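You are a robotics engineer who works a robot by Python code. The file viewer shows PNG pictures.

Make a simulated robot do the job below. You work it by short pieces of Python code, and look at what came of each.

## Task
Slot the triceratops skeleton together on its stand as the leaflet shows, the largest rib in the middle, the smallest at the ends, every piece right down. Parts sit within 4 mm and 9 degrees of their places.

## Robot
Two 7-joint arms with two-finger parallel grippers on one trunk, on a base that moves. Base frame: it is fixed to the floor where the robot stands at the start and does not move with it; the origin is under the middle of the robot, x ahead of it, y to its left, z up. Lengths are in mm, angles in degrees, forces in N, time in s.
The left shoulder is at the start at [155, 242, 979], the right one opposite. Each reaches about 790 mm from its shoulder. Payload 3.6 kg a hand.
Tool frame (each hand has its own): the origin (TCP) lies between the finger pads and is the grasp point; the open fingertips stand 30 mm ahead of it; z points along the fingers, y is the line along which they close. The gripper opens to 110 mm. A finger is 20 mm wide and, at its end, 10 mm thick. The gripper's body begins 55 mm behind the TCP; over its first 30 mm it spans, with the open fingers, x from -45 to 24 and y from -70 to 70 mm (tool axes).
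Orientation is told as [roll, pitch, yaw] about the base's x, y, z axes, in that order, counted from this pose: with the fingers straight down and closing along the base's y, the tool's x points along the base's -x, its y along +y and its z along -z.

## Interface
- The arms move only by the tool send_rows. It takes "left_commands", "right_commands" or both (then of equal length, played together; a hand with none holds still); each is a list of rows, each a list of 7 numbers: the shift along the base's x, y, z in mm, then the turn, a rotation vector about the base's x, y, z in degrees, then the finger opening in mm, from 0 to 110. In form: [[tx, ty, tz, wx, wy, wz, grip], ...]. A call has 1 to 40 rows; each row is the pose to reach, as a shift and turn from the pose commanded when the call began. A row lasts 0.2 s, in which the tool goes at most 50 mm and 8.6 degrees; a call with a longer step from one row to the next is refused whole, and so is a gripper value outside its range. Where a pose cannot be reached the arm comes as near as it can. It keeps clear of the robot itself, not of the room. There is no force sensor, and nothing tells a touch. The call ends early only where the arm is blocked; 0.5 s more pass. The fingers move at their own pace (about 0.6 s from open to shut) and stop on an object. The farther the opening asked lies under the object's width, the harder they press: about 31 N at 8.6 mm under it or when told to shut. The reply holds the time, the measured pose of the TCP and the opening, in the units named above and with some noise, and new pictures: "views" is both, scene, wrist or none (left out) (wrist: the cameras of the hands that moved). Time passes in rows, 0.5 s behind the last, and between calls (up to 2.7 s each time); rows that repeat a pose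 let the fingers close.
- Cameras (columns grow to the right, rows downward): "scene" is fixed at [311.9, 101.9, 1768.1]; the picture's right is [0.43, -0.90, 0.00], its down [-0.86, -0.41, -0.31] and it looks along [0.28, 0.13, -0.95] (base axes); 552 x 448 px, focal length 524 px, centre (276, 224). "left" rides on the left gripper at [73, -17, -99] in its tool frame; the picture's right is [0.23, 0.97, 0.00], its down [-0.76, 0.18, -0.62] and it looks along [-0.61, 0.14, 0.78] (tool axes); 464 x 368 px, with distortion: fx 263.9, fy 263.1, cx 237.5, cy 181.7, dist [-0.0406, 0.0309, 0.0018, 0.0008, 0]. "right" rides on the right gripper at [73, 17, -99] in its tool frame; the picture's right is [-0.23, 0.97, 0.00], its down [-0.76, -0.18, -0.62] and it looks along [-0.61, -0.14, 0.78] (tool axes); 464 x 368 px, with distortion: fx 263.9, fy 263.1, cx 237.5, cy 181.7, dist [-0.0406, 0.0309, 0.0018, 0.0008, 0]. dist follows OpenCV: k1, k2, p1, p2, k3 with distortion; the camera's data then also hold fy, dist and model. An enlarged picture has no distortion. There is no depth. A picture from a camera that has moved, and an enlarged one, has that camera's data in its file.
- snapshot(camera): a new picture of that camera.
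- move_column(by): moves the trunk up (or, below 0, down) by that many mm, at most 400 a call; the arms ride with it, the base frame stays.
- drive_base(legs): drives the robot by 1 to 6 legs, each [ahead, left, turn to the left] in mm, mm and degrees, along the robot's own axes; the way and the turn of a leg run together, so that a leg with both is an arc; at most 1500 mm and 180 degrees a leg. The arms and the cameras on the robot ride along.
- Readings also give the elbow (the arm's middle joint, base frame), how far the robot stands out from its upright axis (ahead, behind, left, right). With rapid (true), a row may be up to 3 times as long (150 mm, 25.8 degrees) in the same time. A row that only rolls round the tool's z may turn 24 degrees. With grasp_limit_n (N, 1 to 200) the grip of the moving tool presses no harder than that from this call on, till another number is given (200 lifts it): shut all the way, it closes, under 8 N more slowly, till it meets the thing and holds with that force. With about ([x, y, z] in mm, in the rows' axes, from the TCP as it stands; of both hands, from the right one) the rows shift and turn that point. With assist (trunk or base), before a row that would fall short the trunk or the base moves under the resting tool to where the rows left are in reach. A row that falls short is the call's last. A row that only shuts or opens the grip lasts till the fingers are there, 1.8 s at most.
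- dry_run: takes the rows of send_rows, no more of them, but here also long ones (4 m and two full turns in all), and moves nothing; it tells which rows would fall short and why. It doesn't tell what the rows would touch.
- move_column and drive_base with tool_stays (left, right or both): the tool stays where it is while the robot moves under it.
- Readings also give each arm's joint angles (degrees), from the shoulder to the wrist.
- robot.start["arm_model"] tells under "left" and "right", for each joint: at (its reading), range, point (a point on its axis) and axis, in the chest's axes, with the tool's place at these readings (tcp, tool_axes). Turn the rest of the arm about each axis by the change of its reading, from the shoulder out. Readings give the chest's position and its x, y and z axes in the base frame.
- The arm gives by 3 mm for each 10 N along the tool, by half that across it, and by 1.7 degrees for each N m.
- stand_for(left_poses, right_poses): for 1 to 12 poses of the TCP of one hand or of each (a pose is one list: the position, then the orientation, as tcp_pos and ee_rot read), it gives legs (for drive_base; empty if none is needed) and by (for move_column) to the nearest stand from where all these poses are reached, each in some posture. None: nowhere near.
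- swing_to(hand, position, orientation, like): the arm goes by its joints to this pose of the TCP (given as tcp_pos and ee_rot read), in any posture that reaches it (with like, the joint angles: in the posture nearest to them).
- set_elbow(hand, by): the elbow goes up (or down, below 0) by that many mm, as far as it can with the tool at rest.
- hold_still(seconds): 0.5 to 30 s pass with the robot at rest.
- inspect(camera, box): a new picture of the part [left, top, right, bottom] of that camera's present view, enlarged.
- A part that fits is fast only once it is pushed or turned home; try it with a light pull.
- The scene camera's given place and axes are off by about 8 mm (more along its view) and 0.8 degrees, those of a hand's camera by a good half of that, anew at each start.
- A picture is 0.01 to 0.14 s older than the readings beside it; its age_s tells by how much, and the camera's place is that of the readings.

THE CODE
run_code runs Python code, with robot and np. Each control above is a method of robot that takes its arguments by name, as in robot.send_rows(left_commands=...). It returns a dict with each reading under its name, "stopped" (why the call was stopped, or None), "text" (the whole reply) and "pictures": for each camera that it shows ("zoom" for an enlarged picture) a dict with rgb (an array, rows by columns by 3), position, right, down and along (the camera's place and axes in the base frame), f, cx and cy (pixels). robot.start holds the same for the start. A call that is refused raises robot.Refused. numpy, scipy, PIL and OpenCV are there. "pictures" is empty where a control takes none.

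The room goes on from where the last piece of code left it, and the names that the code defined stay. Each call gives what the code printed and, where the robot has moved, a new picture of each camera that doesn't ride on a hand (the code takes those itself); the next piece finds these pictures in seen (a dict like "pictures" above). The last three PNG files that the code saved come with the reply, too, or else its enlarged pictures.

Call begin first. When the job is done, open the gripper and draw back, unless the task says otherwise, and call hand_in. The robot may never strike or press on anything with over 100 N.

Request:
begin()

```text
The code runs in /workdir/runs/start0.
t: 0.0
left_tcp_pos: [359.8, 263.9, 1049.3]
left_ee_rot: [0.0, -0.1, 0.1]
left_width: 110.0
left_joint angles: [28.5, 131.7, 35.0, 124.3, -70.7, 113.9, -170.1]
left_elbow: [152.0, 464.5, 1202.5]
right_tcp_pos: [476.3, -62.8, 1040.2]
right_ee_rot: [0.1, 0.0, 0.0]
right_width: 109.7
right_joint angles: [152.3, 22.1, -92.4, 96.1, -93.5, 121.8, -145.8]
right_elbow: [383.0, -330.9, 1169.3]
trunk travel left (down, up): [-100.0, 663.0]
robot x, y, heading: [2.1, 2.1, -0.0]
stands out: [533.0, 270.0, 541.0, 391.0]
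chest position: [136.9, 0.8, 985.9]
chest axes: [[0.9254, 0.0, -0.379], [0.0, 1.0, -0.0001], [0.379, 0.0001, 0.9254]]
at 0 s; pictures: scene
```

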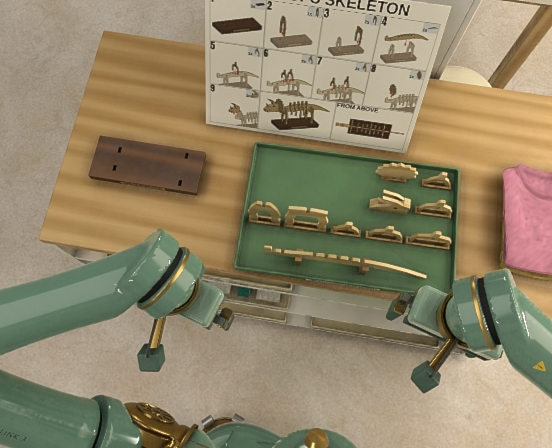

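```python
from PIL import Image
import cv2
print(robot.start.keys())
def save(p,name,scale=1):
    im=Image.fromarray(np.asarray(p['rgb']).astype(np.uint8))
    if scale!=1: im=im.resize((int(im.width*scale),int(im.height*scale)),Image.LANCZOS)
    im.save(name)
r=robot.inspect(camera='scene',box=[200,0,450,150]); save(r['pictures']['zoom'],'a.png')
print({k:v for k,v in r['pictures']['zoom'].items() if k!='rgb'}, r['pictures']['zoom']['rgb'].shape)
r=robot.inspect(camera='scene',box=[230,135,470,300]); save(r['pictures']['zoom'],'b.png')
r=robot.inspect(camera='scene',box=[80,120,220,210]); save(r['pictures']['zoom'],'c.png')
print(robot.start['arm_model'])
```

```text
dict_keys(['stopped', 'text', 't', 'left_tcp_pos', 'left_ee_rot', 'left_width', 'left_joint angles', 'left_elbow', 'right_tcp_pos', 'right_ee_rot', 'right_width', 'right_joint angles', 'right_elbow', 'trunk travel left (down, up)', 'robot x, y, heading', 'stands out', 'chest position', 'chest axes', 'pictures', 'arm_model'])
{'position': array([ 311.9,  101.9, 1768.1]), 'right': array([ 0.4293, -0.9032,  0.    ]), 'down': array([-0.8589, -0.4083, -0.3093]), 'along': array([ 0.2794,  0.1328, -0.951 ]), 'f': 1156.1, 'cx': 167.8, 'cy': 494.6, 'age_s': 0.05} (448, 552, 3)
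{'left': {'at': [28.55, 131.65, 35.01, 124.31, -70.66, 113.94, -170.07], 'range': [[-66.0, 170.0], [-23.0, 147.0], [-147.0, 147.0], [2.0, 144.0], [-164.0, 164.0], [-164.0, 164.0], [-172.0, 172.0]], 'point': [[19.3, 173.6, 0.1], [19.3, 241.6, 0.1], [-10.5, 311.5, 54.7], [-65.0, 463.6, 204.6], [-8.5, 407.5, 259.5], [109.7, 263.3, 319.3], [130.6, 263.3, 268.4]], 'axis': [[0.0, -1.0, -0.0001], [0.8781, 0.0, 0.4785], [0.318, -0.7471, -0.5837], [0.7966, 0.5444, -0.2628], [-0.6039, 0.7361, -0.3057], [-0.0516, 0.8529, 0.5195], [-0.379, -0.0002, 0.9254]], 'slides': [False, False, False, False, False, False, False], 'tcp': [181.7, 263.4, 143.5], 'tool_axes': [[-0.9254, -0.0003, -0.379], [-0.0003, 1.0, 0.0001], [0.379, 0.0002, -0.9254]]}, 'right': {'at': [152.3, 22.06, -92.38, 96.11, -93.48, 121.83, -145.82], 'range': [[-66.0, 170.0], [-23.0, 147.0], [-147.0, 147.0], [2.0, 144.0], [-164.0, 164.0], [-164.0, 164.0], [-172.0, 172.0]], 'point': [[19.3, -173.8, 0.1], [19.3, -241.8, 0.1], [59.6, -277.0, 76.9], [159.7, -332.0, 265.3], [187.9, -251.5, 310.7], [220.1, -63.4, 354.6], [240.9, -63.4, 303.7]], 'axis': [[0.0, -1.0, -0.0001], [0.8857, 0.0001, -0.4643], [0.4303, -0.3757, 0.8208], [-0.8777, 0.0385, 0.4777], [0.1641, 0.9607, 0.2241], [-0.261, 0.7162, -0.6473], [0.3787, -0.0001, -0.9255]], 'slides': [False, False, False, False, False, False, False], 'tcp': [292.0, -63.4, 178.7], 'tool_axes': [[-0.9255, -0.0003, -0.3787], [-0.0003, 1.0, -0.0002], [0.3787, -0.0001, -0.9255]]}}
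at 0 s; pictures: a.png, b.png, c.png
```

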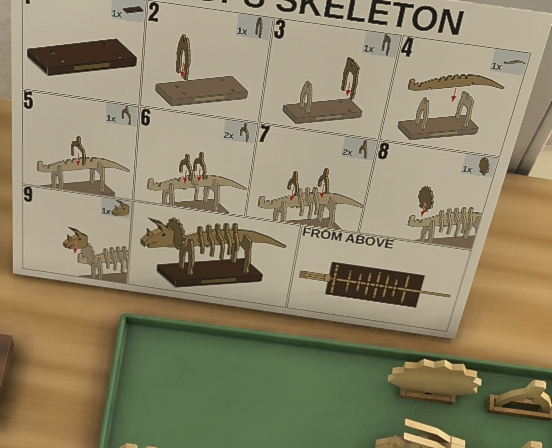

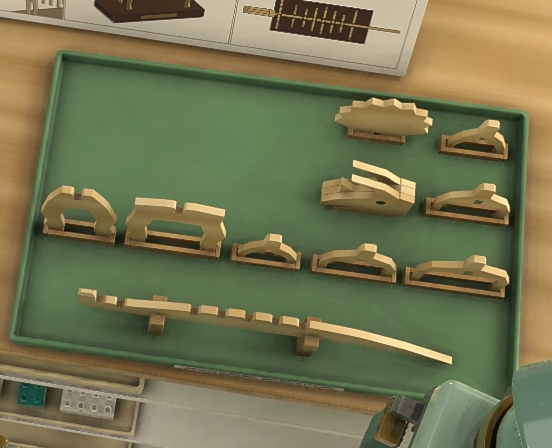

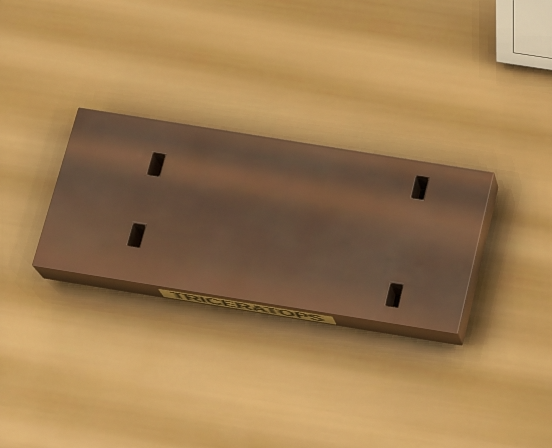

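```python
ims=[]
for box in [[205,0,295,73],[280,0,370,73],[355,10,445,83],[205,60,295,133],[265,60,355,133],[335,72,425,145]]:
    r=robot.inspect(camera='scene',box=box); ims.append(r['pictures']['zoom']['rgb'])
print([i.shape for i in ims])
Image.fromarray(np.hstack(ims[:3])).save('a.png')
Image.fromarray(np.hstack(ims[3:])).save('b.png')
print(robot.start['pictures']['scene'].keys())
```

```text
[(448, 552, 3), (448, 552, 3), (448, 552, 3), (448, 552, 3), (448, 552, 3), (448, 552, 3)]
dict_keys(['position', 'right', 'down', 'along', 'f', 'cx', 'cy', 'age_s', 'rgb'])
at 0 s; pictures: a.png, b.png
```

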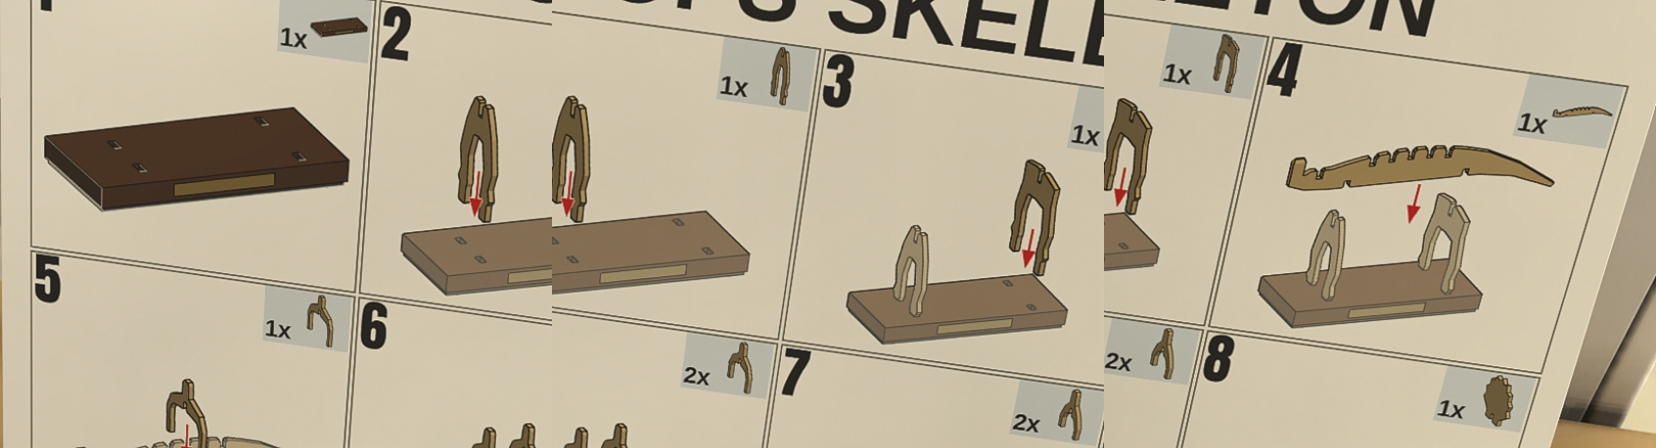

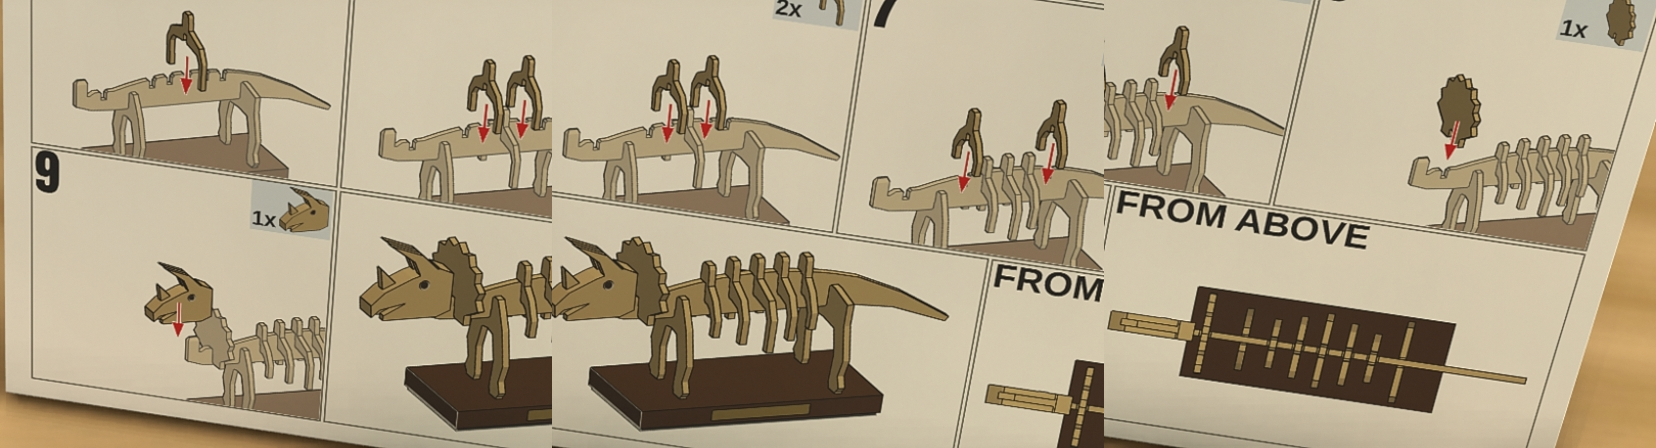

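```python
rl=robot.snapshot(camera='left'); rr=robot.snapshot(camera='right')
print(rl['pictures'].keys())
for r in (rl,rr):
    for k,p in r['pictures'].items(): print({k:v for k,v in p.items() if k!='rgb'})
save(rl['pictures']['left'],'a.png',2); save(rr['pictures']['right'],'b.png',2)
save(robot.snapshot(camera='scene')['pictures']['scene'],'c.png',2)
```

```text
dict_keys(['left'])
{'position': array([ 287.4,  246.4, 1147.8]), 'right': array([-2.286e-01,  9.735e-01, -3.000e-04]), 'down': array([0.7619, 0.179 , 0.6225]), 'along': array([ 0.606 ,  0.1421, -0.7826]), 'f': 263.9, 'cx': 237.5, 'cy': 181.7, 'fy': 263.1, 'dist': array([-0.0406,  0.0309,  0.0018,  0.0008,  0.    ]), 'model': 'radial', 'age_s': 0.041}
{'position': array([ 403.2,  -47.4, 1139.3]), 'right': array([ 0.2274,  0.9738, -0.001 ]), 'down': array([ 0.7621, -0.1774,  0.6227]), 'along': array([ 0.6061, -0.1423, -0.7825]), 'f': 263.9, 'cx': 237.5, 'cy': 181.7, 'fy': 263.1, 'dist': array([-0.0406,  0.0309,  0.0018,  0.0008,  0.    ]), 'model': 'radial', 'age_s': 0.025}
at 0 s; pictures: a.png, b.png, c.png
```

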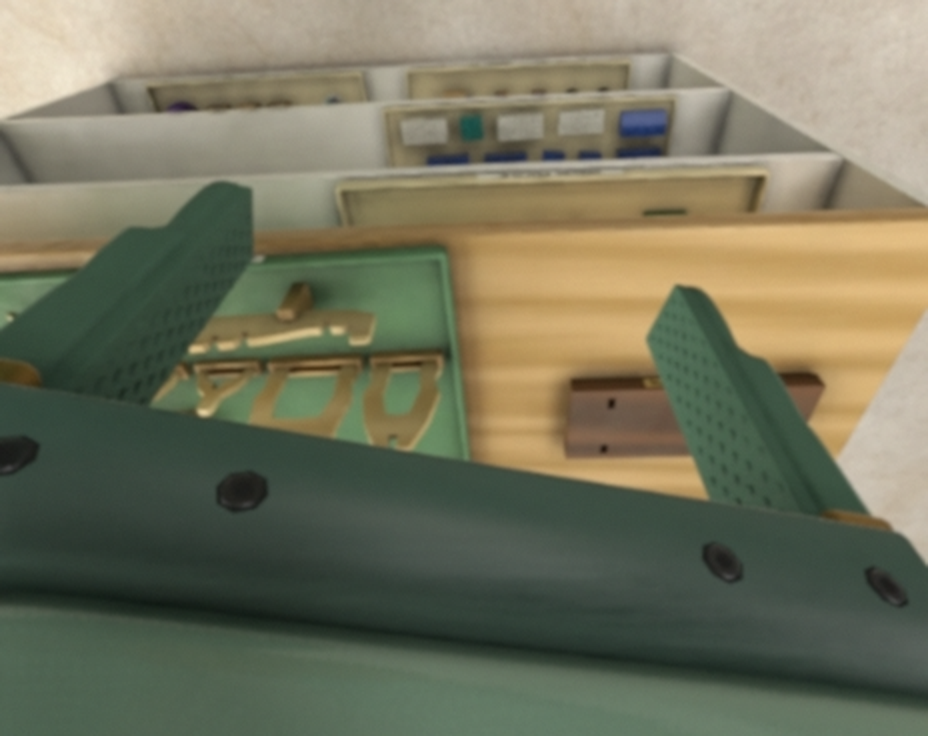

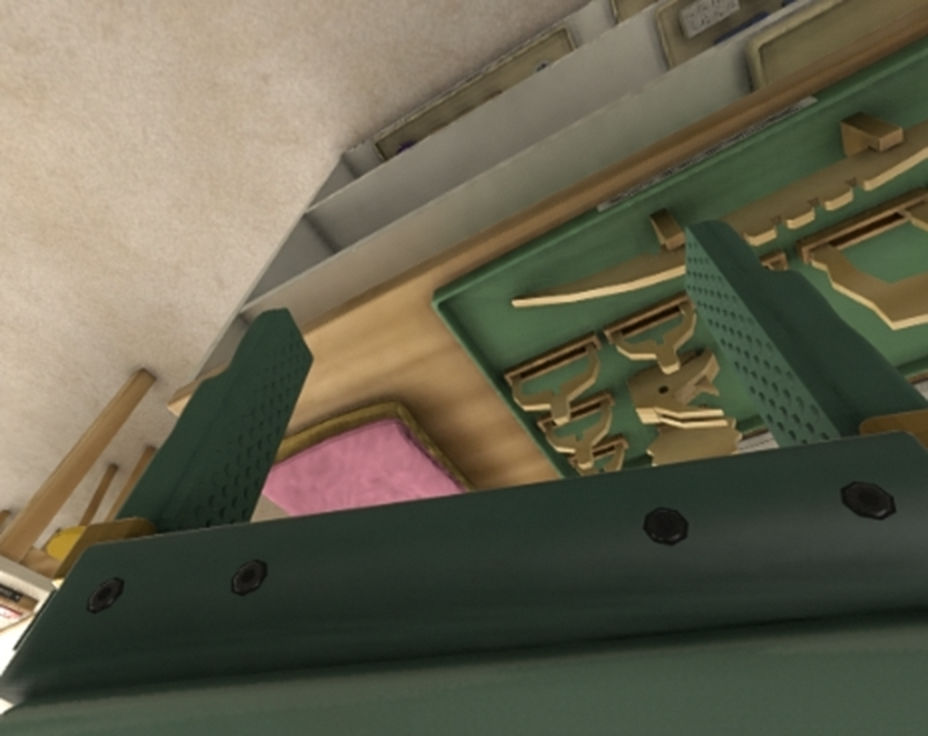

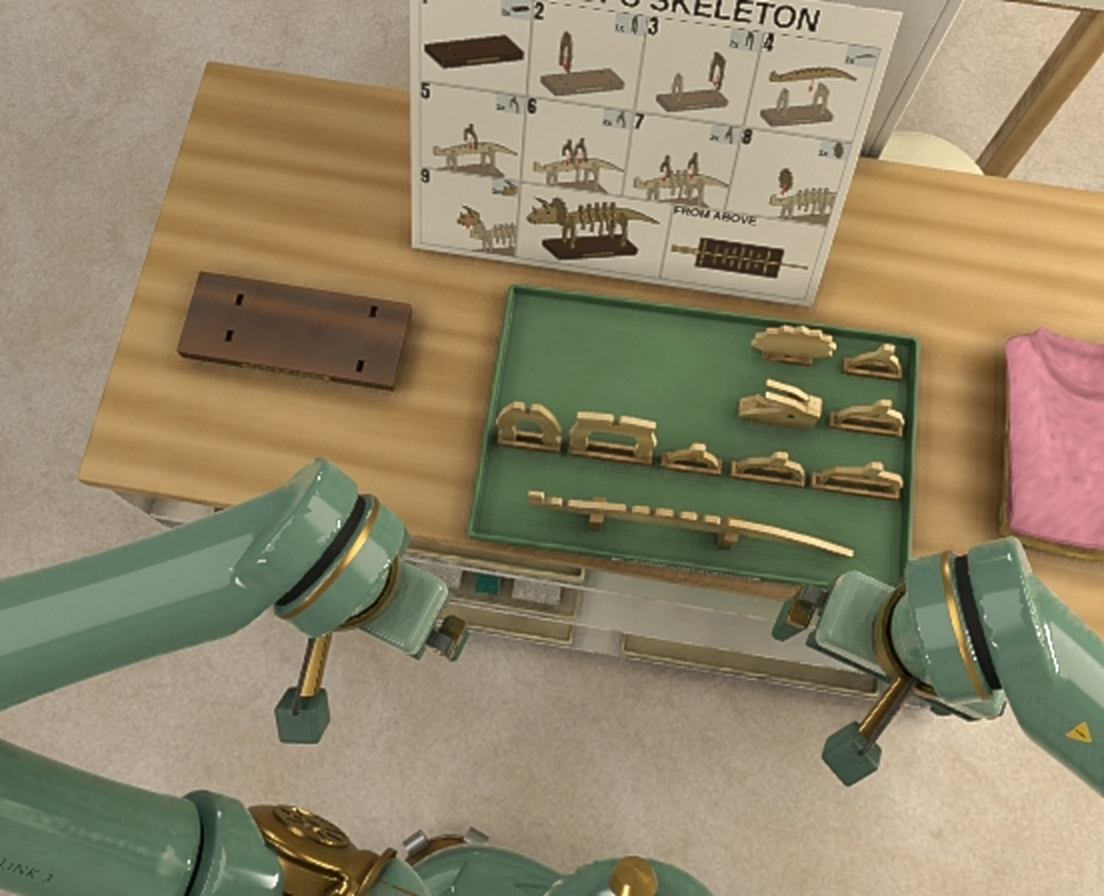

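```python
from scipy.spatial.transform import Rotation as Rot
from scipy.optimize import least_squares
np.set_printoptions(precision=2,suppress=True,linewidth=160)
def K(p): return np.array([[p['f'],0,p['cx']],[0,p.get('fy',p['f']),p['cy']],[0,0,1.]])
def Rc(p): return np.array([p['right'],p['down'],p['along']],float)
def ray(p,uv):
    d=p.get('dist',None)
    if d is not None:
        xy=cv2.undistortPoints(np.array([[uv]],float),K(p),np.array(d,float))[0,0]
    else: xy=[(uv[0]-p['cx'])/p['f'],(uv[1]-p['cy'])/p.get('fy',p['f'])]
    v=Rc(p).T@np.array([xy[0],xy[1],1.]); return np.array(p['position'],float),v/np.linalg.norm(v)
def proj(p,X):
    X=np.atleast_2d(np.array(X,float)); c=(X-p['position'])@Rc(p).T
    d=p.get('dist',None)
    if d is None: d=np.zeros(5)
    return cv2.projectPoints(c,np.zeros(3),np.zeros(3),K(p),np.array(d,float))[0][:,0,:]
def onz(p,uv,z):
    o,v=ray(p,uv); return o+v*(z-o[2])/v[2]
def tri(obs):
    A=np.zeros((3,3));b=np.zeros(3)
    for p,uv in obs:
        o,v=ray(p,uv);M=np.eye(3)-np.outer(v,v);A+=M;b+=M@o
    X=np.linalg.solve(A,b)
    return X,[float(np.round(np.linalg.norm(np.cross(X-ray(p,uv)[0],ray(p,uv)[1])),2)) for p,uv in obs]
S=robot.snapshot(camera='scene')['pictures']['scene']; L=rl['pictures']['left']; R=rr['pictures']['right']
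print(tri([(S,(235,267.5)),(L,(223,123.5))]))
print(tri([(S,(180,183)),(L,(305.5,201.5))]))
print(tri([(S,(186.5,155.5)),(L,(302,224.5))]))
print(tri([(S,(426.5,276.5)),(R,(256.5,151.5))]))
for n,uv in dict(tl=(40,241),tl2=(104,31),tr=(552,95),front=(400,297),tray1=(235,267.5),tray2=(256,143),tray3=(459,169),h1=(114,168),h2=(119.5,150),h3=(180,183),h4=(186.5,155.5),leaf1=(206,123),leaf2=(405,152)).items():
    print(n,onz(S,uv,760))
```

```text
(array([494.26, 275.12, 730.94]), [7.26, 7.26])
(array([602.28, 459.1 , 764.31]), [0.62, 0.62])
(array([661.08, 474.4 , 770.08]), [0.82, 0.82])
(array([633.91, -69.15, 770.38]), [0.65, 0.65])
tl [372.76 654.33 760.  ]
tl2 [859.88 800.47 760.  ]
tr [1138.5  -177.78  760.  ]
front [576.89 -38.06 760.  ]
tray1 [491.94 276.96 760.  ]
tray2 [753.77 359.14 760.  ]
tray3 [882.25 -51.74 760.  ]
h1 [573.76 602.61 760.  ]
h2 [614.65 613.53 760.  ]
h3 [603.36 461.26 760.  ]
h4 [664.4 479.  760. ]
leaf1 [750.37 477.74 760.  ]
leaf2 [870.37  64.64 760.  ]
at 0 s; pictures: none, as the robot has not moved
```

```python
a=robot.inspect(camera='left',box=[120,150,236,242])['pictures']['zoom']; 
b=robot.inspect(camera='right',box=[245,150,361,242])['pictures']['zoom']
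print({k:v for k,v in a.items() if k!='rgb'},a['rgb'].shape)
Image.fromarray(np.hstack([a['rgb'][::-1,::-1],b['rgb'][::-1,::-1]])).resize((1392,552),Image.LANCZOS).save('a.png')
print(robot.stand_for(right_poses=[[850,-20,850,0,0,-73],[600,600,880,0,0,16],[600,470,880,0,0,16],[600,100,800,0,0,-73]])['text'])
print(robot.stand_for(left_poses=[[850,-20,850,0,0,-73],[600,600,880,0,0,16],[600,470,880,0,0,16],[600,100,800,0,0,-73]])['text'])
```

```text
{'position': array([ 287.4,  246.4, 1147.8]), 'right': array([-0.23,  0.97, -0.  ]), 'down': array([0.76, 0.18, 0.62]), 'along': array([ 0.61,  0.14, -0.78]), 'f': 1046.1, 'cx': 469.9, 'cy': 129.8, 'age_s': 0.041} (374, 464, 3)
legs: [[150.0, 375.0, 0.0], [0.0, 0.0, 15.0]]
by: 0.0
legs: [[300.0, 0.0, 0.0]]
by: 100.0
at 0 s; pictures: scene, a.png
```

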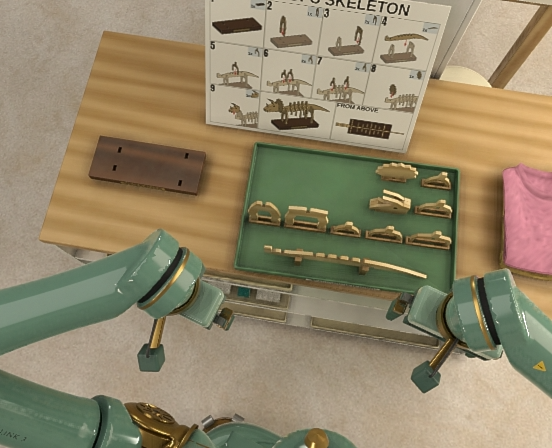

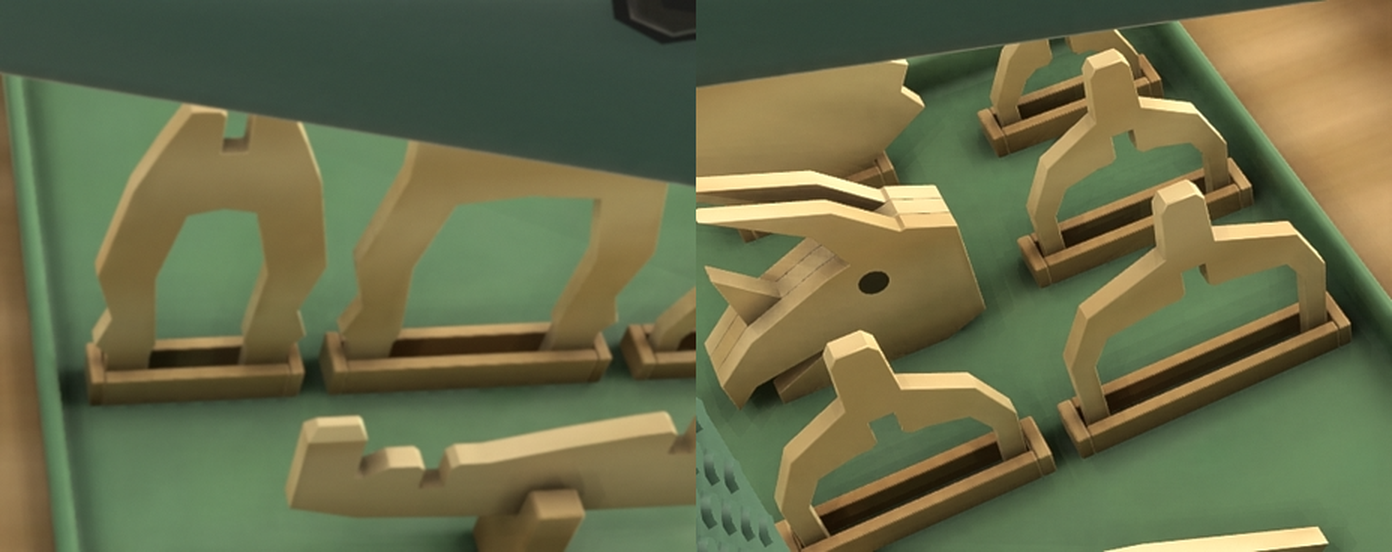

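```python
r=robot.drive_base(legs=[[0,250,0],[60,100,16.5]])
print(r['text'])
```

```text
t: 3.3
left_tcp_pos: [314.4, 714.7, 1049.2]
left_ee_rot: [0.0, 0.1, 16.6]
left_width: 110.0
left_joint angles: [28.5, 131.6, 35.0, 124.3, -70.7, 113.9, -170.1]
left_elbow: [59.8, 846.8, 1199.7]
right_tcp_pos: [518.4, 434.0, 1038.9]
right_ee_rot: [-0.1, 0.1, 16.6]
right_width: 109.7
right_joint angles: [152.3, 22.1, -92.4, 96.1, -93.5, 121.9, -145.8]
right_elbow: [506.2, 150.2, 1173.0]
trunk travel left (down, up): [-100.0, 663.0]
robot x, y, heading: [38.8, 359.5, 16.8]
stands out: [533.0, 307.0, 541.0, 391.0]
chest position: [176.8, 397.3, 986.0]
chest axes: [[0.8868, 0.2643, -0.3792], [-0.2858, 0.9583, -0.0004], [0.3633, 0.1088, 0.9253]]
at 3 s; pictures: scene
```

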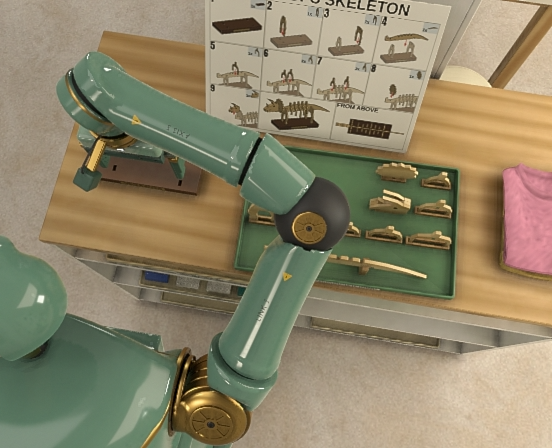

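```python
R0=np.diag([-1.,1,-1])
def rpy2R(rpy): return Rot.from_euler('xyz',rpy,degrees=True).as_matrix()@R0
def R2rpy(R): return Rot.from_matrix(R@R0).as_euler('xyz',degrees=True)
TH=16.5
RT=Rot.from_euler('z',TH,degrees=True).as_matrix()
def W(uvz): return np.array(uvz,float)@RT.T
def T(xyz): return np.array(xyz,float)@RT
last={}
def upd(r):
    for k,v in r.items():
        if k not in('pictures','text'): last[k]=v
    return r
upd(r)
rs=[robot.snapshot(camera='right') for i in range(6)]
print(rs[0].keys())
for q in rs: print(q['pictures']['right']['position'],q['pictures']['right']['along'].tolist(),q.get('right_tcp_pos'),q.get('right_ee_rot'))
def show(ps,name='a.png',scale=1.5,flip=True):
    ims=[(p['rgb'][::-1,::-1] if flip else p['rgb']) for p in ps]
    h=max(i.shape[0] for i in ims)
    im=np.hstack([np.pad(i,((0,h-i.shape[0]),(0,0),(0,0))) for i in ims])
    Image.fromarray(im).resize((int(im.shape[1]*scale),int(h*scale)),Image.LANCZOS).save(name)
show([robot.snapshot(camera='left')['pictures']['left'],rs[0]['pictures']['right']])
for i in range(4):
    q=robot.hold_still(seconds=0.5); print(q['right_tcp_pos'],q['right_ee_rot'],q['right_width'],q['robot x, y, heading'])
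```

```text
dict_keys(['stopped', 'text', 'taken', 'pictures'])
[ 443.9  426.9 1139.1] [0.6211, 0.0367, -0.7829] None None
[ 443.9  426.9 1139.1] [0.6211, 0.0367, -0.7829] None None
[ 443.9  426.9 1139.1] [0.6211, 0.0367, -0.7829] None None
[ 443.9  426.9 1139.1] [0.6211, 0.0367, -0.7829] None None
[ 443.9  426.9 1139.1] [0.6211, 0.0367, -0.7829] None None
[ 443.9  426.9 1139.1] [0.6211, 0.0367, -0.7829] None None
[519.0, 433.8, 1040.9] [0.0, 0.1, 16.6] 109.7 [38.7, 359.3, 16.8]
[519.0, 433.7, 1041.0] [0.0, 0.1, 16.6] 109.7 [38.7, 359.2, 16.8]
[519.0, 433.7, 1040.9] [0.0, 0.1, 16.6] 109.7 [38.7, 359.2, 16.8]
[519.0, 433.7, 1040.9] [0.0, 0.1, 16.6] 109.7 [38.7, 359.2, 16.8]
at 5 s; pictures: scene, a.png
```

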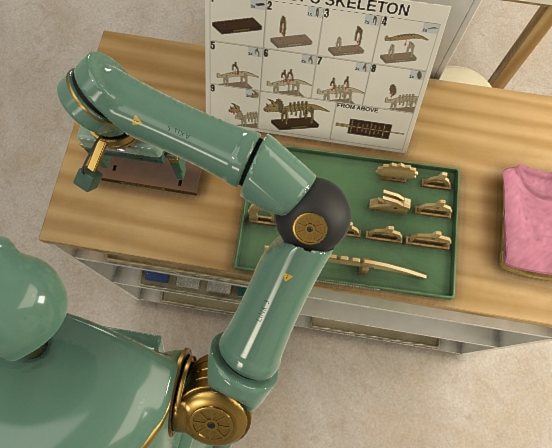

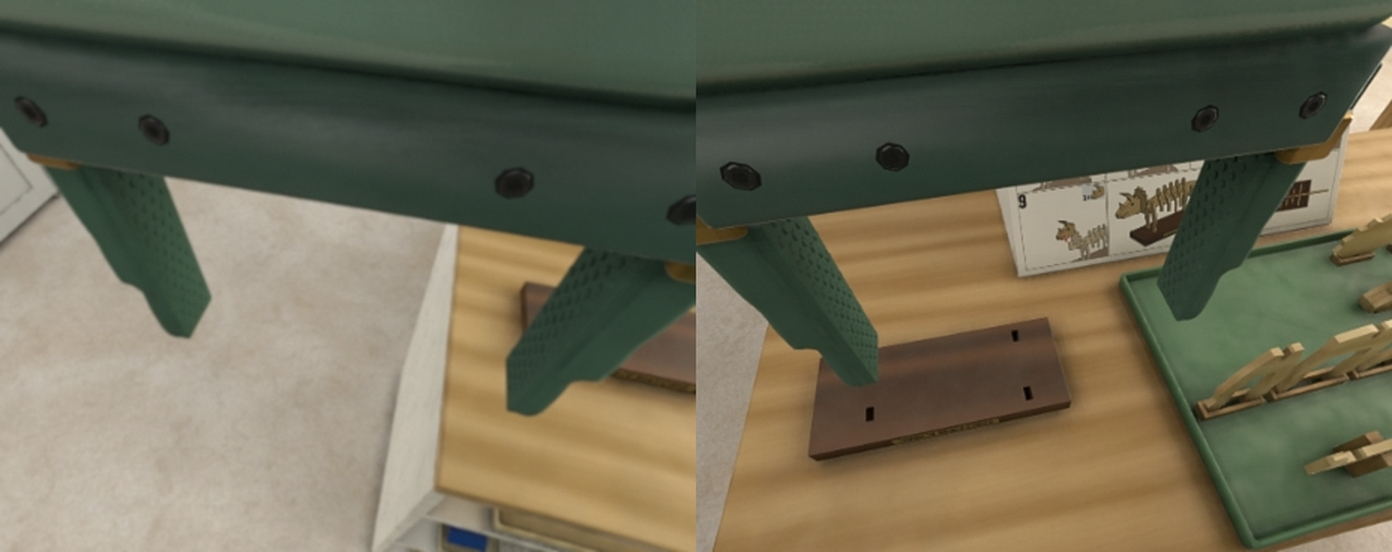

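```python
def pose(h): return np.array(last[h+'_tcp_pos'],float),rpy2R(last[h+'_ee_rot'])
grip={'left':110.,'right':110.}
def rows_to(h,p,Rm,g=None,step=35,astep=7,nmin=1,ease=True):
    p0,Rr=pose(h); d=np.array(p,float)-p0; w=Rot.from_matrix(Rm@Rr.T).as_rotvec(degrees=True)
    g=grip[h] if g is None else g
    n=max(nmin,int(np.ceil(np.linalg.norm(d)/step)),int(np.ceil(np.linalg.norm(w)/astep)))
    s=list(np.arange(1,n+1)/n)
    if ease and n>1: s=[0.4/n]+s[:-1]+[1-0.35/n,1.0]
    return [list(d*k)+list(w*k)+[g] for k in s]
def send(h,rows,**kw):
    r=upd(robot.send_rows(**{h+'_commands':[[float(x) for x in q] for q in rows]},views='none',**kw))
    grip[h]=rows[-1][6]
    if r['stopped']: print('STOPPED',r['stopped'])
    return r
def go(h,p,Rm=None,g=None,fix=0,quiet=False,**kw):
    if Rm is None: Rm=pose(h)[1]
    elif np.shape(Rm)==(3,): Rm=rpy2R(Rm)
    r=send(h,rows_to(h,p,Rm,g,**kw))
    for i in range(fix):
        if r['stopped']: break
        r=send(h,rows_to(h,p,Rm,g,nmin=1))
    e=pose(h)[0]-p; ea=Rot.from_matrix(pose(h)[1]@Rm.T).as_rotvec(degrees=True)
    if not quiet: print(h,'at T',T(pose(h)[0]),'rot',last[h+'_ee_rot'],'err',e,ea,'w',last[h+'_width'],'q',last[h+'_joint angles'])
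    return r
def dry(h,p,Rm):
    if np.shape(Rm)==(3,): Rm=rpy2R(Rm)
    return robot.dry_run(**{h+'_commands':[[float(x) for x in q] for q in rows_to(h,p,Rm)]})['text']
def snap(h): 
    p=robot.snapshot(camera=h)['pictures'][h]
    if h!='scene': p['tcp'],p['Rt']=pose(h); p['hand']=h
    return p
def zoom(h,box):
    p=robot.inspect(camera=h,box=[int(round(b)) for b in box])['pictures']['zoom']
    if h!='scene': p['tcp'],p['Rt']=pose(h); p['hand']=h
    return p
def zoomat(h,X,mag=6,base=None):
    p=base or snap(h); H,Wd=p['rgb'].shape[:2]
    c=proj(p,X)[0]; w=Wd/mag/2; hh=H/mag/2
    c=np.clip(c,[w,hh],[Wd-w,H-hh])
    return zoom(h,[c[0]-w,c[1]-hh,c[0]+w,c[1]+hh])
holes0=[onz(S,uv,768) for uv in [(114.5,168),(119.5,150),(180,183),(186.5,155.5)]]
print(T(holes0))
upd(q)
go('right',W([700,342,900]),[0,0,TH])
p=snap('right'); show([p],'a.png',2)
zs=[zoomat('right',X,6,p) for X in holes0]
show(zs,'b.png',1)
```

```text
[[718.32 410.59 768.  ]
 [760.13 410.48 768.  ]
 [706.49 268.82 768.  ]
 [769.55 268.5  768.  ]]
right at T [698.75 342.13 899.5 ] rot [0.0, 0.1, 16.6] err [-1.24 -0.23 -0.5 ] [-0.03  0.1   0.1 ] w 109.7 q [134.3, 8.2, -98.7, 84.0, -101.1, 105.7, -139.9]
at 8 s; pictures: scene, a.png, b.png
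```

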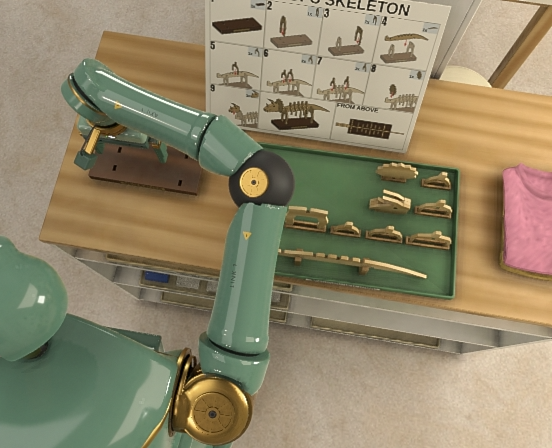

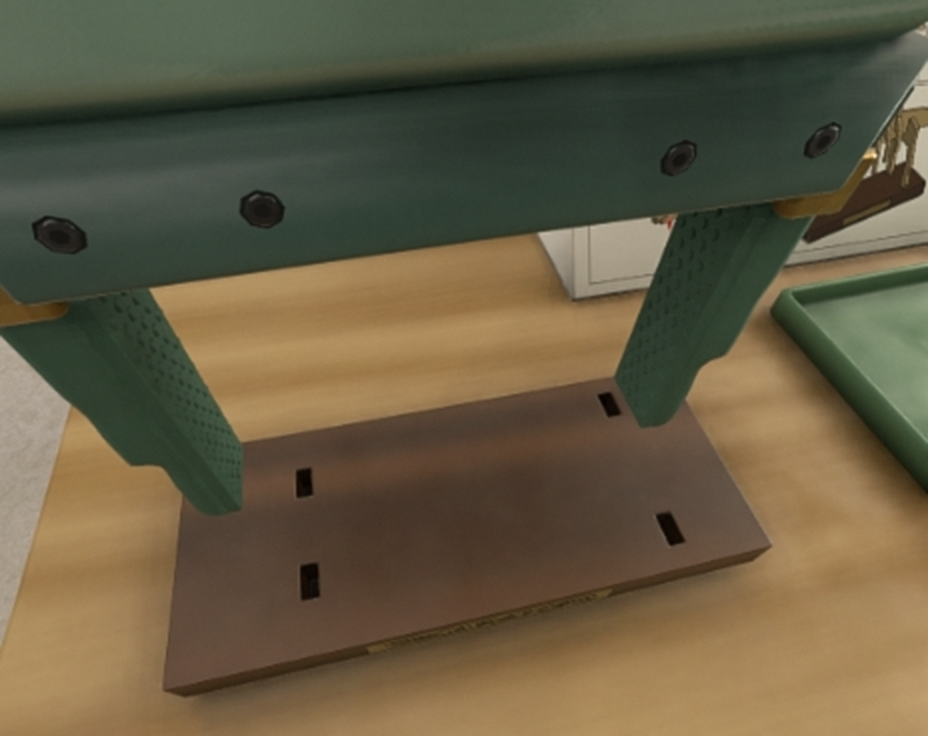

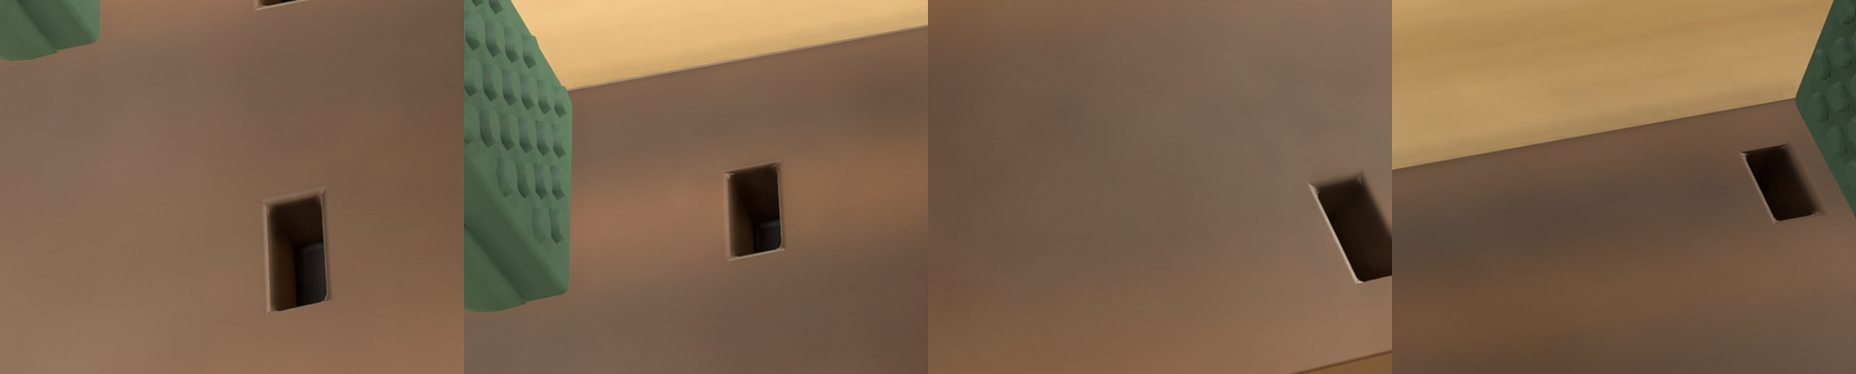

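```python
def dark_blob(z,X,rel=0.6):
    g=z['rgb'].astype(float)[...,0]
    c=proj(z,X)[0]
    dist=np.linalg.norm(X-z['position']); s=z['f']/dist
    yy,xx=np.mgrid[:g.shape[0],:g.shape[1]]
    near=np.hypot(xx-c[0],yy-c[1])<14*s
    if near.sum()<100: return None
    m=(g<rel*np.median(g[near])).astype(np.uint8)
    m=cv2.morphologyEx(m,cv2.MORPH_CLOSE,np.ones((5,5),np.uint8))
    cs,_=cv2.findContours(m,cv2.RETR_EXTERNAL,cv2.CHAIN_APPROX_NONE)
    best=None
    for k in cs:
        h=cv2.convexHull(k); M=cv2.moments(h)
        a=M['m00']/s/s
        if not 25<a<160: continue
        x,y,w,hh=cv2.boundingRect(h)
        if x<2 or y<2 or x+w>g.shape[1]-2 or y+hh>g.shape[0]-2: continue
        u=np.array([M['m10']/M['m00']+.5,M['m01']/M['m00']+.5]); d=np.linalg.norm(u-c)/s
        if d<25 and (best is None or d<best[0]): best=(d,u,a,h)
    return best
holes=[onz(p,(464-x/2,368-y/2),768) for x,y in [(310,581),(304,482),(670,528),(609,404)]]
print(T(holes))
cal={'right':[],'left':[]}
def grab_holes(h,sheet=None):
    p=snap(h)
    out=[]
    for i,X in enumerate(holes):
        c=proj(p,X)[0]
        if not(15<c[0]<449 and 15<c[1]<353): continue
        z=zoomat(h,X,6,p); b=dark_blob(z,X)
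        im=z['rgb'].copy()
        if b is not None:
            cal[h].append((i,z,b[1])); out.append((i,round(b[0],1),round(b[2])))
            cv2.polylines(im,[b[3]],True,(0,255,0),2)
        if sheet is not None: sheet.append(cv2.resize(im,(155,124),interpolation=cv2.INTER_AREA))
    print(out); return p
def sheet_save(sh,name,n=10):
    sh=sh+[np.zeros_like(sh[0])]*((-len(sh))%n)
    Image.fromarray(np.vstack([np.hstack(sh[i:i+n]) for i in range(0,len(sh),n)])).save(name)
sh=[]
grab_holes('right',sh)
for pp,rr_ in [([735,340,900],[0,0,TH-45]),([735,310,900],[0,0,TH-90]),([720,360,900],[0,0,TH+45]),([735,360,900],[0,0,TH+90])]:
    print(dry('right',W(pp),rr_))
```

```text
[[706.8  401.8  768.  ]
 [754.51 401.61 768.  ]
 [693.76 241.05 768.  ]
 [764.53 240.63 768.  ]]
[(0, np.float64(0.4), 143), (1, np.float64(0.6), 116), (2, np.float64(0.6), 149), (3, np.float64(0.5), 110)]
every row is in reach
every row is in reach
right hand would fall short: row 7, 8, 9 (row 7: joint 7 at its end (1 is at the shoulder); short by 5.0 mm and 8.0 degrees; another posture of the arm reaches the last pose; with assist the robot looks for a place from which the rows are in reach)
right hand would fall short: row 6, 7, 8, 9, 10, 11, 12, 13, 14, 15 (row 6: joint 7 at its end (1 is at the shoulder); short by 2.0 mm and 4.0 degrees; another posture of the arm reaches the last pose; with assist the robot looks for a place from which the rows are in reach)
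at 8 s; pictures: scene, 043_zoom.png, 044_zoom.png, 045_zoom.png
```

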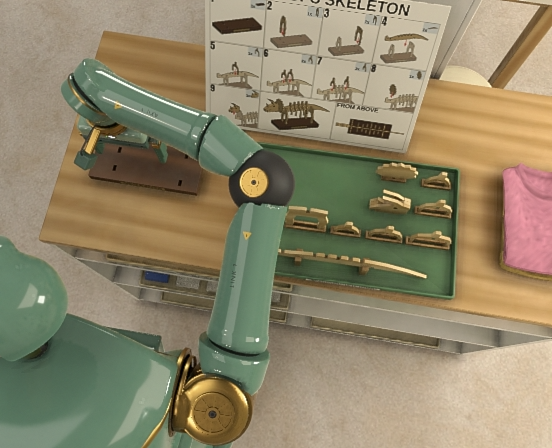

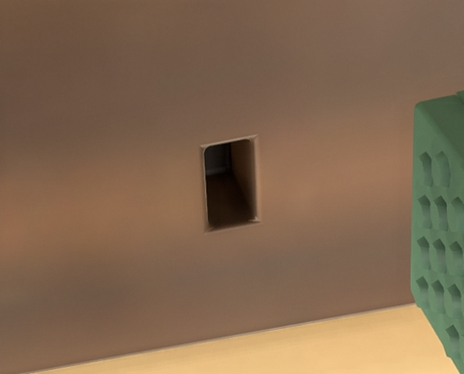

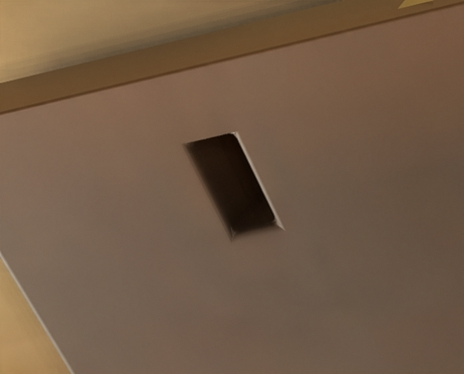

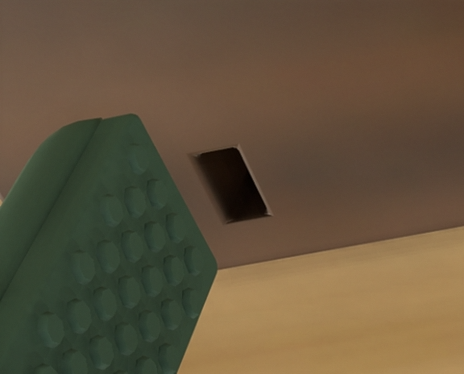

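```python
holes=[onz(cal['right'][i][1],cal['right'][i][2],801) for i in range(4)]
print(T(holes))
sh=[]
for pp,rr_ in [([700,335,950],[0,0,TH+20]),([715,325,930],[0,0,TH-45]),([720,300,930],[0,0,TH-90]),([720,380,920],[0,0,TH-90]),([720,310,930],[0,0,TH-130]),([690,330,1000],[0,0,TH-60])]:
    r=go('right',W(pp),rr_)
    if r['stopped']: break
    upd(robot.hold_still(seconds=0.5))
    grab_holes('right',sh)
sheet_save(sh,'a.png',8)
```

```text
[[695.02 395.6  801.  ]
 [735.56 395.25 801.  ]
 [683.67 257.97 801.  ]
 [744.24 257.52 801.  ]]
right at T [701.08 335.92 951.5 ] rot [0.1, -0.1, 36.3] err [0.77 1.18 1.5 ] [ 0.14 -0.02 -0.2 ] w 109.7 q [140.5, 8.3, -98.7, 80.2, -97.5, 110.5, -165.6]
[(0, np.float64(1.7), 106), (1, np.float64(1.5), 86), (2, np.float64(1.8), 132), (3, np.float64(1.6), 97)]
right at T [713.28 323.23 929.1 ] rot [-0.4, 0.0, -28.4] err [-1.15 -2.19 -0.9 ] [-0.35  0.19  0.1 ] w 109.7 q [136.9, 9.5, -98.5, 79.9, -101.0, 110.5, -102.1]
[(1, np.float64(6.9), 142), (2, np.float64(3.8), 87), (3, np.float64(4.0), 75)]
right at T [721.63 299.69 930.5 ] rot [0.0, 0.0, -73.8] err [1.65 0.16 0.5 ] [ 0.   0.  -0.3] w 109.7 q [135.7, 13.5, -96.2, 81.9, -104.8, 113.3, -59.3]
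[(2, np.float64(5.7), 77), (3, np.float64(6.4), 82)]
right at T [720.23 380.51 919.2 ] rot [0.1, -0.2, -73.5] err [ 0.08  0.56 -0.8 ] [-0.16 -0.15  0.  ] w 109.7 q [134.1, -0.7, -96.0, 69.4, -104.6, 112.5, -57.4]
[(0, np.float64(8.4), 99), (1, np.float64(8.7), 102), (2, np.float64(5.6), 65), (3, np.float64(6.1), 68)]
right at T [718.85 310.   930.2 ] rot [-0.1, 0.0, -113.7] err [-1.11 -0.33  0.2 ] [ 0.04  0.09 -0.2 ] w 109.7 q [134.4, 12.3, -94.2, 81.3, -106.9, 114.8, -18.9]
[(0, np.float64(11.8), 126), (2, np.float64(7.0), 72), (3, np.float64(8.7), 93)]
right at T [ 690.11  328.84 1000.  ] rot [-0.1, 0.0, -43.3] err [ 0.44 -1.08  0.  ] [-0.07  0.07  0.2 ] w 109.7 q [145.2, 8.3, -95.9, 77.2, -98.3, 118.8, -91.3]
[(2, np.float64(5.1), 85), (3, np.float64(5.5), 80)]
at 24 s; pictures: scene, a.png
```

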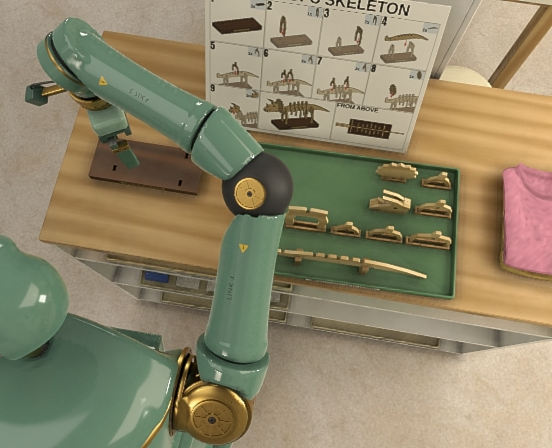

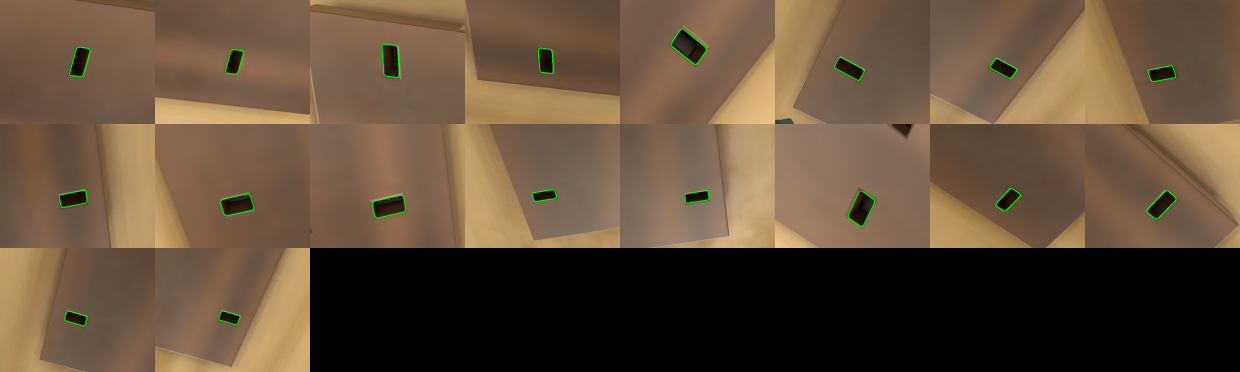

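```python
def RTool(yaw,tu=0,tv=0):
    # yaw in table frame, then tilt about table u and v axes
    return RT@Rot.from_euler('xy',[tu,tv],degrees=True).as_matrix()@Rot.from_euler('z',yaw,degrees=True).as_matrix()@R0
sh=[]
for pp,Rm in [([700,330,930],RTool(0,0,22)),([640,325,920],RTool(0,0,-25)),([690,280,930],RTool(0,25,0)),([715,270,930],RTool(-90,25,0)),([715,390,930],RTool(-90,-15,0)),([660,330,930],RTool(-90,0,-25))]:
    d=dry('right',W(pp),Rm)
    if 'every row' not in d: print(d); continue
    r=go('right',W(pp),Rm)
    if r['stopped']: break
    upd(robot.hold_still(seconds=0.5))
    grab_holes('right',sh)
sheet_save(sh,'a.png',8)
def corr(p,c):
    q=dict(p); Rm=Rc(p)
    q['position']=np.array(p['position'])+Rm.T@c[:3]
    Rn=Rot.from_rotvec(c[3:6],degrees=True).as_matrix()@Rm
    q['right'],q['down'],q['along']=Rn
    return q
def res(x,obs):
    H=x[6:18].reshape(4,3); o=[]
    for i,z,u in obs:
        q=corr(z,x[:6]); o+=list((proj(q,H[i])[0]-u)/z['f']*np.linalg.norm(H[i]-q['position']))
    return np.array(o)
x0=np.r_[np.zeros(6),np.ravel(holes)]
s=least_squares(res,x0,args=(cal['right'],),loss='soft_l1',f_scale=0.4)
print(s.x[:6],T(s.x[6:].reshape(4,3)),np.std(s.fun)); print(s.fun.reshape(-1,2).T)
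```

```text
right at T [700.71 331.85 930.1 ] rot [0.0, 22.5, 16.3] err [0.15 1.98 0.1 ] [-0.14  0.48 -0.2 ] w 109.7 q [135.3, 2.3, -103.8, 61.7, -90.7, 128.1, -166.8]
[(0, np.float64(1.6), 100), (1, np.float64(1.8), 91), (2, np.float64(0.5), 92), (3, np.float64(1.1), 83)]
right at T [639.43 324.97 921.5 ] rot [0.3, -25.2, 16.8] err [-0.54 -0.19  1.5 ] [ 0.32 -0.11  0.43] w 109.7 q [140.8, 15.0, -95.6, 116.3, -120.4, 101.2, -110.4]
[(0, np.float64(2.8), 88), (1, np.float64(2.8), 68), (2, np.float64(2.5), 81), (3, np.float64(2.6), 60)]
right at T [690.36 279.33 928.3 ] rot [24.7, 0.0, 16.6] err [ 0.54 -0.54 -1.7 ] [-0.29 -0.09  0.1 ] w 109.7 q [124.1, 33.2, -83.8, 102.1, -96.3, 91.7, -136.9]
[(0, np.float64(1.4), 93), (1, np.float64(1.3), 77), (2, np.float64(1.1), 102), (3, np.float64(1.0), 79)]
right at T [714.48 269.89 931.6 ] rot [0.3, 24.7, -73.5] err [-0.47 -0.25  1.6 ] [-0.21 -0.35 -0.13] w 109.7 q [121.9, 32.5, -81.5, 96.6, -99.0, 95.5, -52.7]
[(2, np.float64(5.6), 81), (3, np.float64(6.2), 88)]
right at T [715.27 389.81 928.7 ] rot [-0.5, -14.7, -73.6] err [ 0.31 -0.11 -1.3 ] [ 0.15  0.55 -0.23] w 109.7 q [139.1, -13.9, -107.6, 54.6, -105.0, 125.3, -70.8]
[(0, np.float64(10.1), 105), (1, np.float64(10.8), 114), (2, np.float64(6.2), 58), (3, np.float64(7.1), 66)]
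right at T [659.78 330.31 930.5 ] rot [25.1, 0.1, -73.9] err [-0.3   0.24  0.5 ] [ 0.12 -0.07 -0.4 ] w 109.7 q [139.7, 14.0, -94.5, 111.0, -121.3, 103.4, -25.1]
[(2, np.float64(6.4), 74), (3, np.float64(6.9), 74)]
[-2.35 -0.03 -1.85 -0.49  0.15 -0.02] [[691.06 392.8  804.16]
 [730.97 392.04 804.12]
 [679.77 256.47 803.37]
 [739.55 255.98 803.7 ]] 0.5231609433884352
[[-0.26 -0.55 -0.07 -0.36 -0.19 -0.35  0.01 -0.07  0.22  0.27  0.26  0.31  0.1  -1.7  -1.67 -1.4  -1.41  0.7   1.38  1.11  0.17  0.1   1.2   0.95  0.34  0.41
  -0.06 -0.48 -0.14 -0.31  0.23  0.    0.04  0.06  0.48  0.04 -0.01  0.1  -0.12 -0.05 -0.37 -0.43]
 [ 0.21  0.24  0.12  0.29 -0.18 -0.12  0.1   0.02 -0.77 -0.36 -0.4   0.31  0.14 -0.01  0.22  0.35  0.06  0.12  0.28  0.22 -0.17 -0.37 -0.79 -0.48 -0.18  0.01
   0.13  0.17 -0.14  0.15  0.68  0.73  0.06  0.22 -0.54 -0.7  -0.61 -0.33  0.08 -0.26  0.15  0.23]]
at 41 s; pictures: scene, a.png
```

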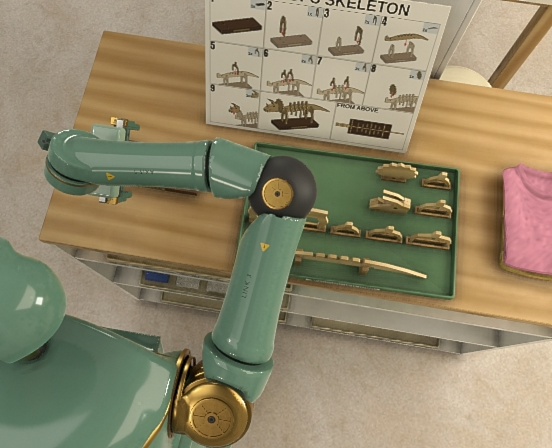

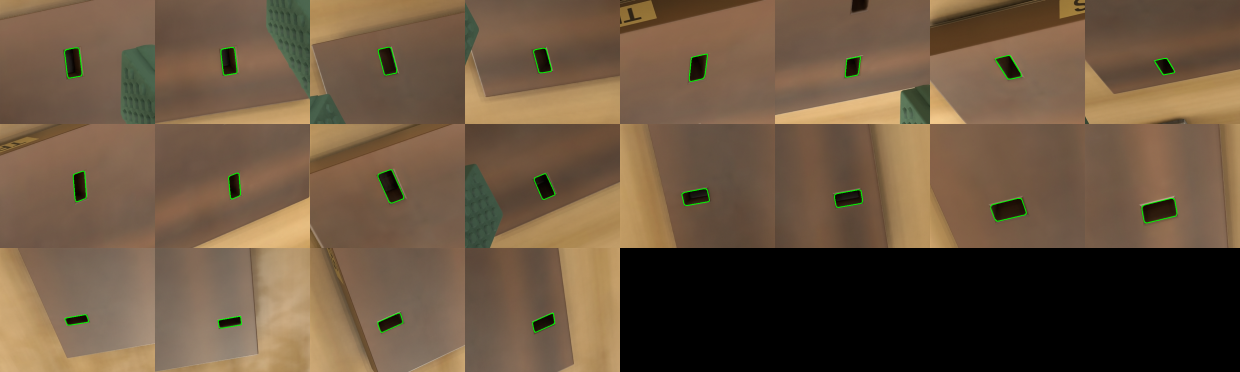

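```python
CC={'right':s.x[:6].copy(),'left':np.zeros(6),'scene':np.zeros(6)}
holes=list(s.x[6:].reshape(4,3))
_snap=snap; _zoom=zoom
def C(p): 
    return corr(p,CC[p.get('hand','scene')])
def zoomat(h,X,mag=6,base=None):
    p=base or snap(h); H,Wd=p['rgb'].shape[:2]
    c=proj(C(p),X)[0]; w=Wd/mag/2; hh=H/mag/2
    c=np.clip(c,[w,hh],[Wd-w,H-hh])
    return zoom(h,[c[0]-w,c[1]-hh,c[0]+w,c[1]+hh])
for n,uv in dict(fl=(264,222),hl=(305,227),r1=(346,235),r2=(384,241),r3=(428,246),r4=(433,215),r5=(436,187),fr=(394,181),sk=(390,212),sp1=(298,259),sp2=(364,271)).items():
    print(n,T(onz(S,uv,795)))
go('right',W([620,300,1000]),RTool(0))
go('right',W([600,30,980]),RTool(0))
upd(robot.hold_still(seconds=0.5))
p=snap('right'); show([p],'a.png',2)
```

```text
fl [641.13  82.05 795.  ]
hl [643.4    1.37 795.  ]
r1 [639.6 -79.5 795. ]
r2 [ 638.95 -153.48  795.  ]
r3 [ 642.1  -238.21  795.  ]
r4 [ 706.94 -243.72  795.  ]
r5 [ 767.23 -245.89  795.  ]
fr [ 767.15 -161.77  795.  ]
sk [ 700.07 -159.68  795.  ]
sp1 [577.69   5.72 795.  ]
sp2 [ 573.91 -121.43  795.  ]
right at T [619.63 299.34 998.9 ] rot [0.2, 0.0, 16.8] err [-0.16 -0.74 -1.1 ] [0.19 0.06 0.3 ] w 109.7 q [148.0, 18.1, -93.8, 98.5, -91.9, 112.8, -137.2]
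right at T [600.07  30.84 979.7 ] rot [0.3, 0.1, 16.6] err [-0.17  0.83 -0.3 ] [0.26 0.18 0.1 ] w 109.7 q [159.2, 64.3, -107.5, 117.8, -106.8, 129.2, -172.8]
at 47 s; pictures: scene, a.png
```

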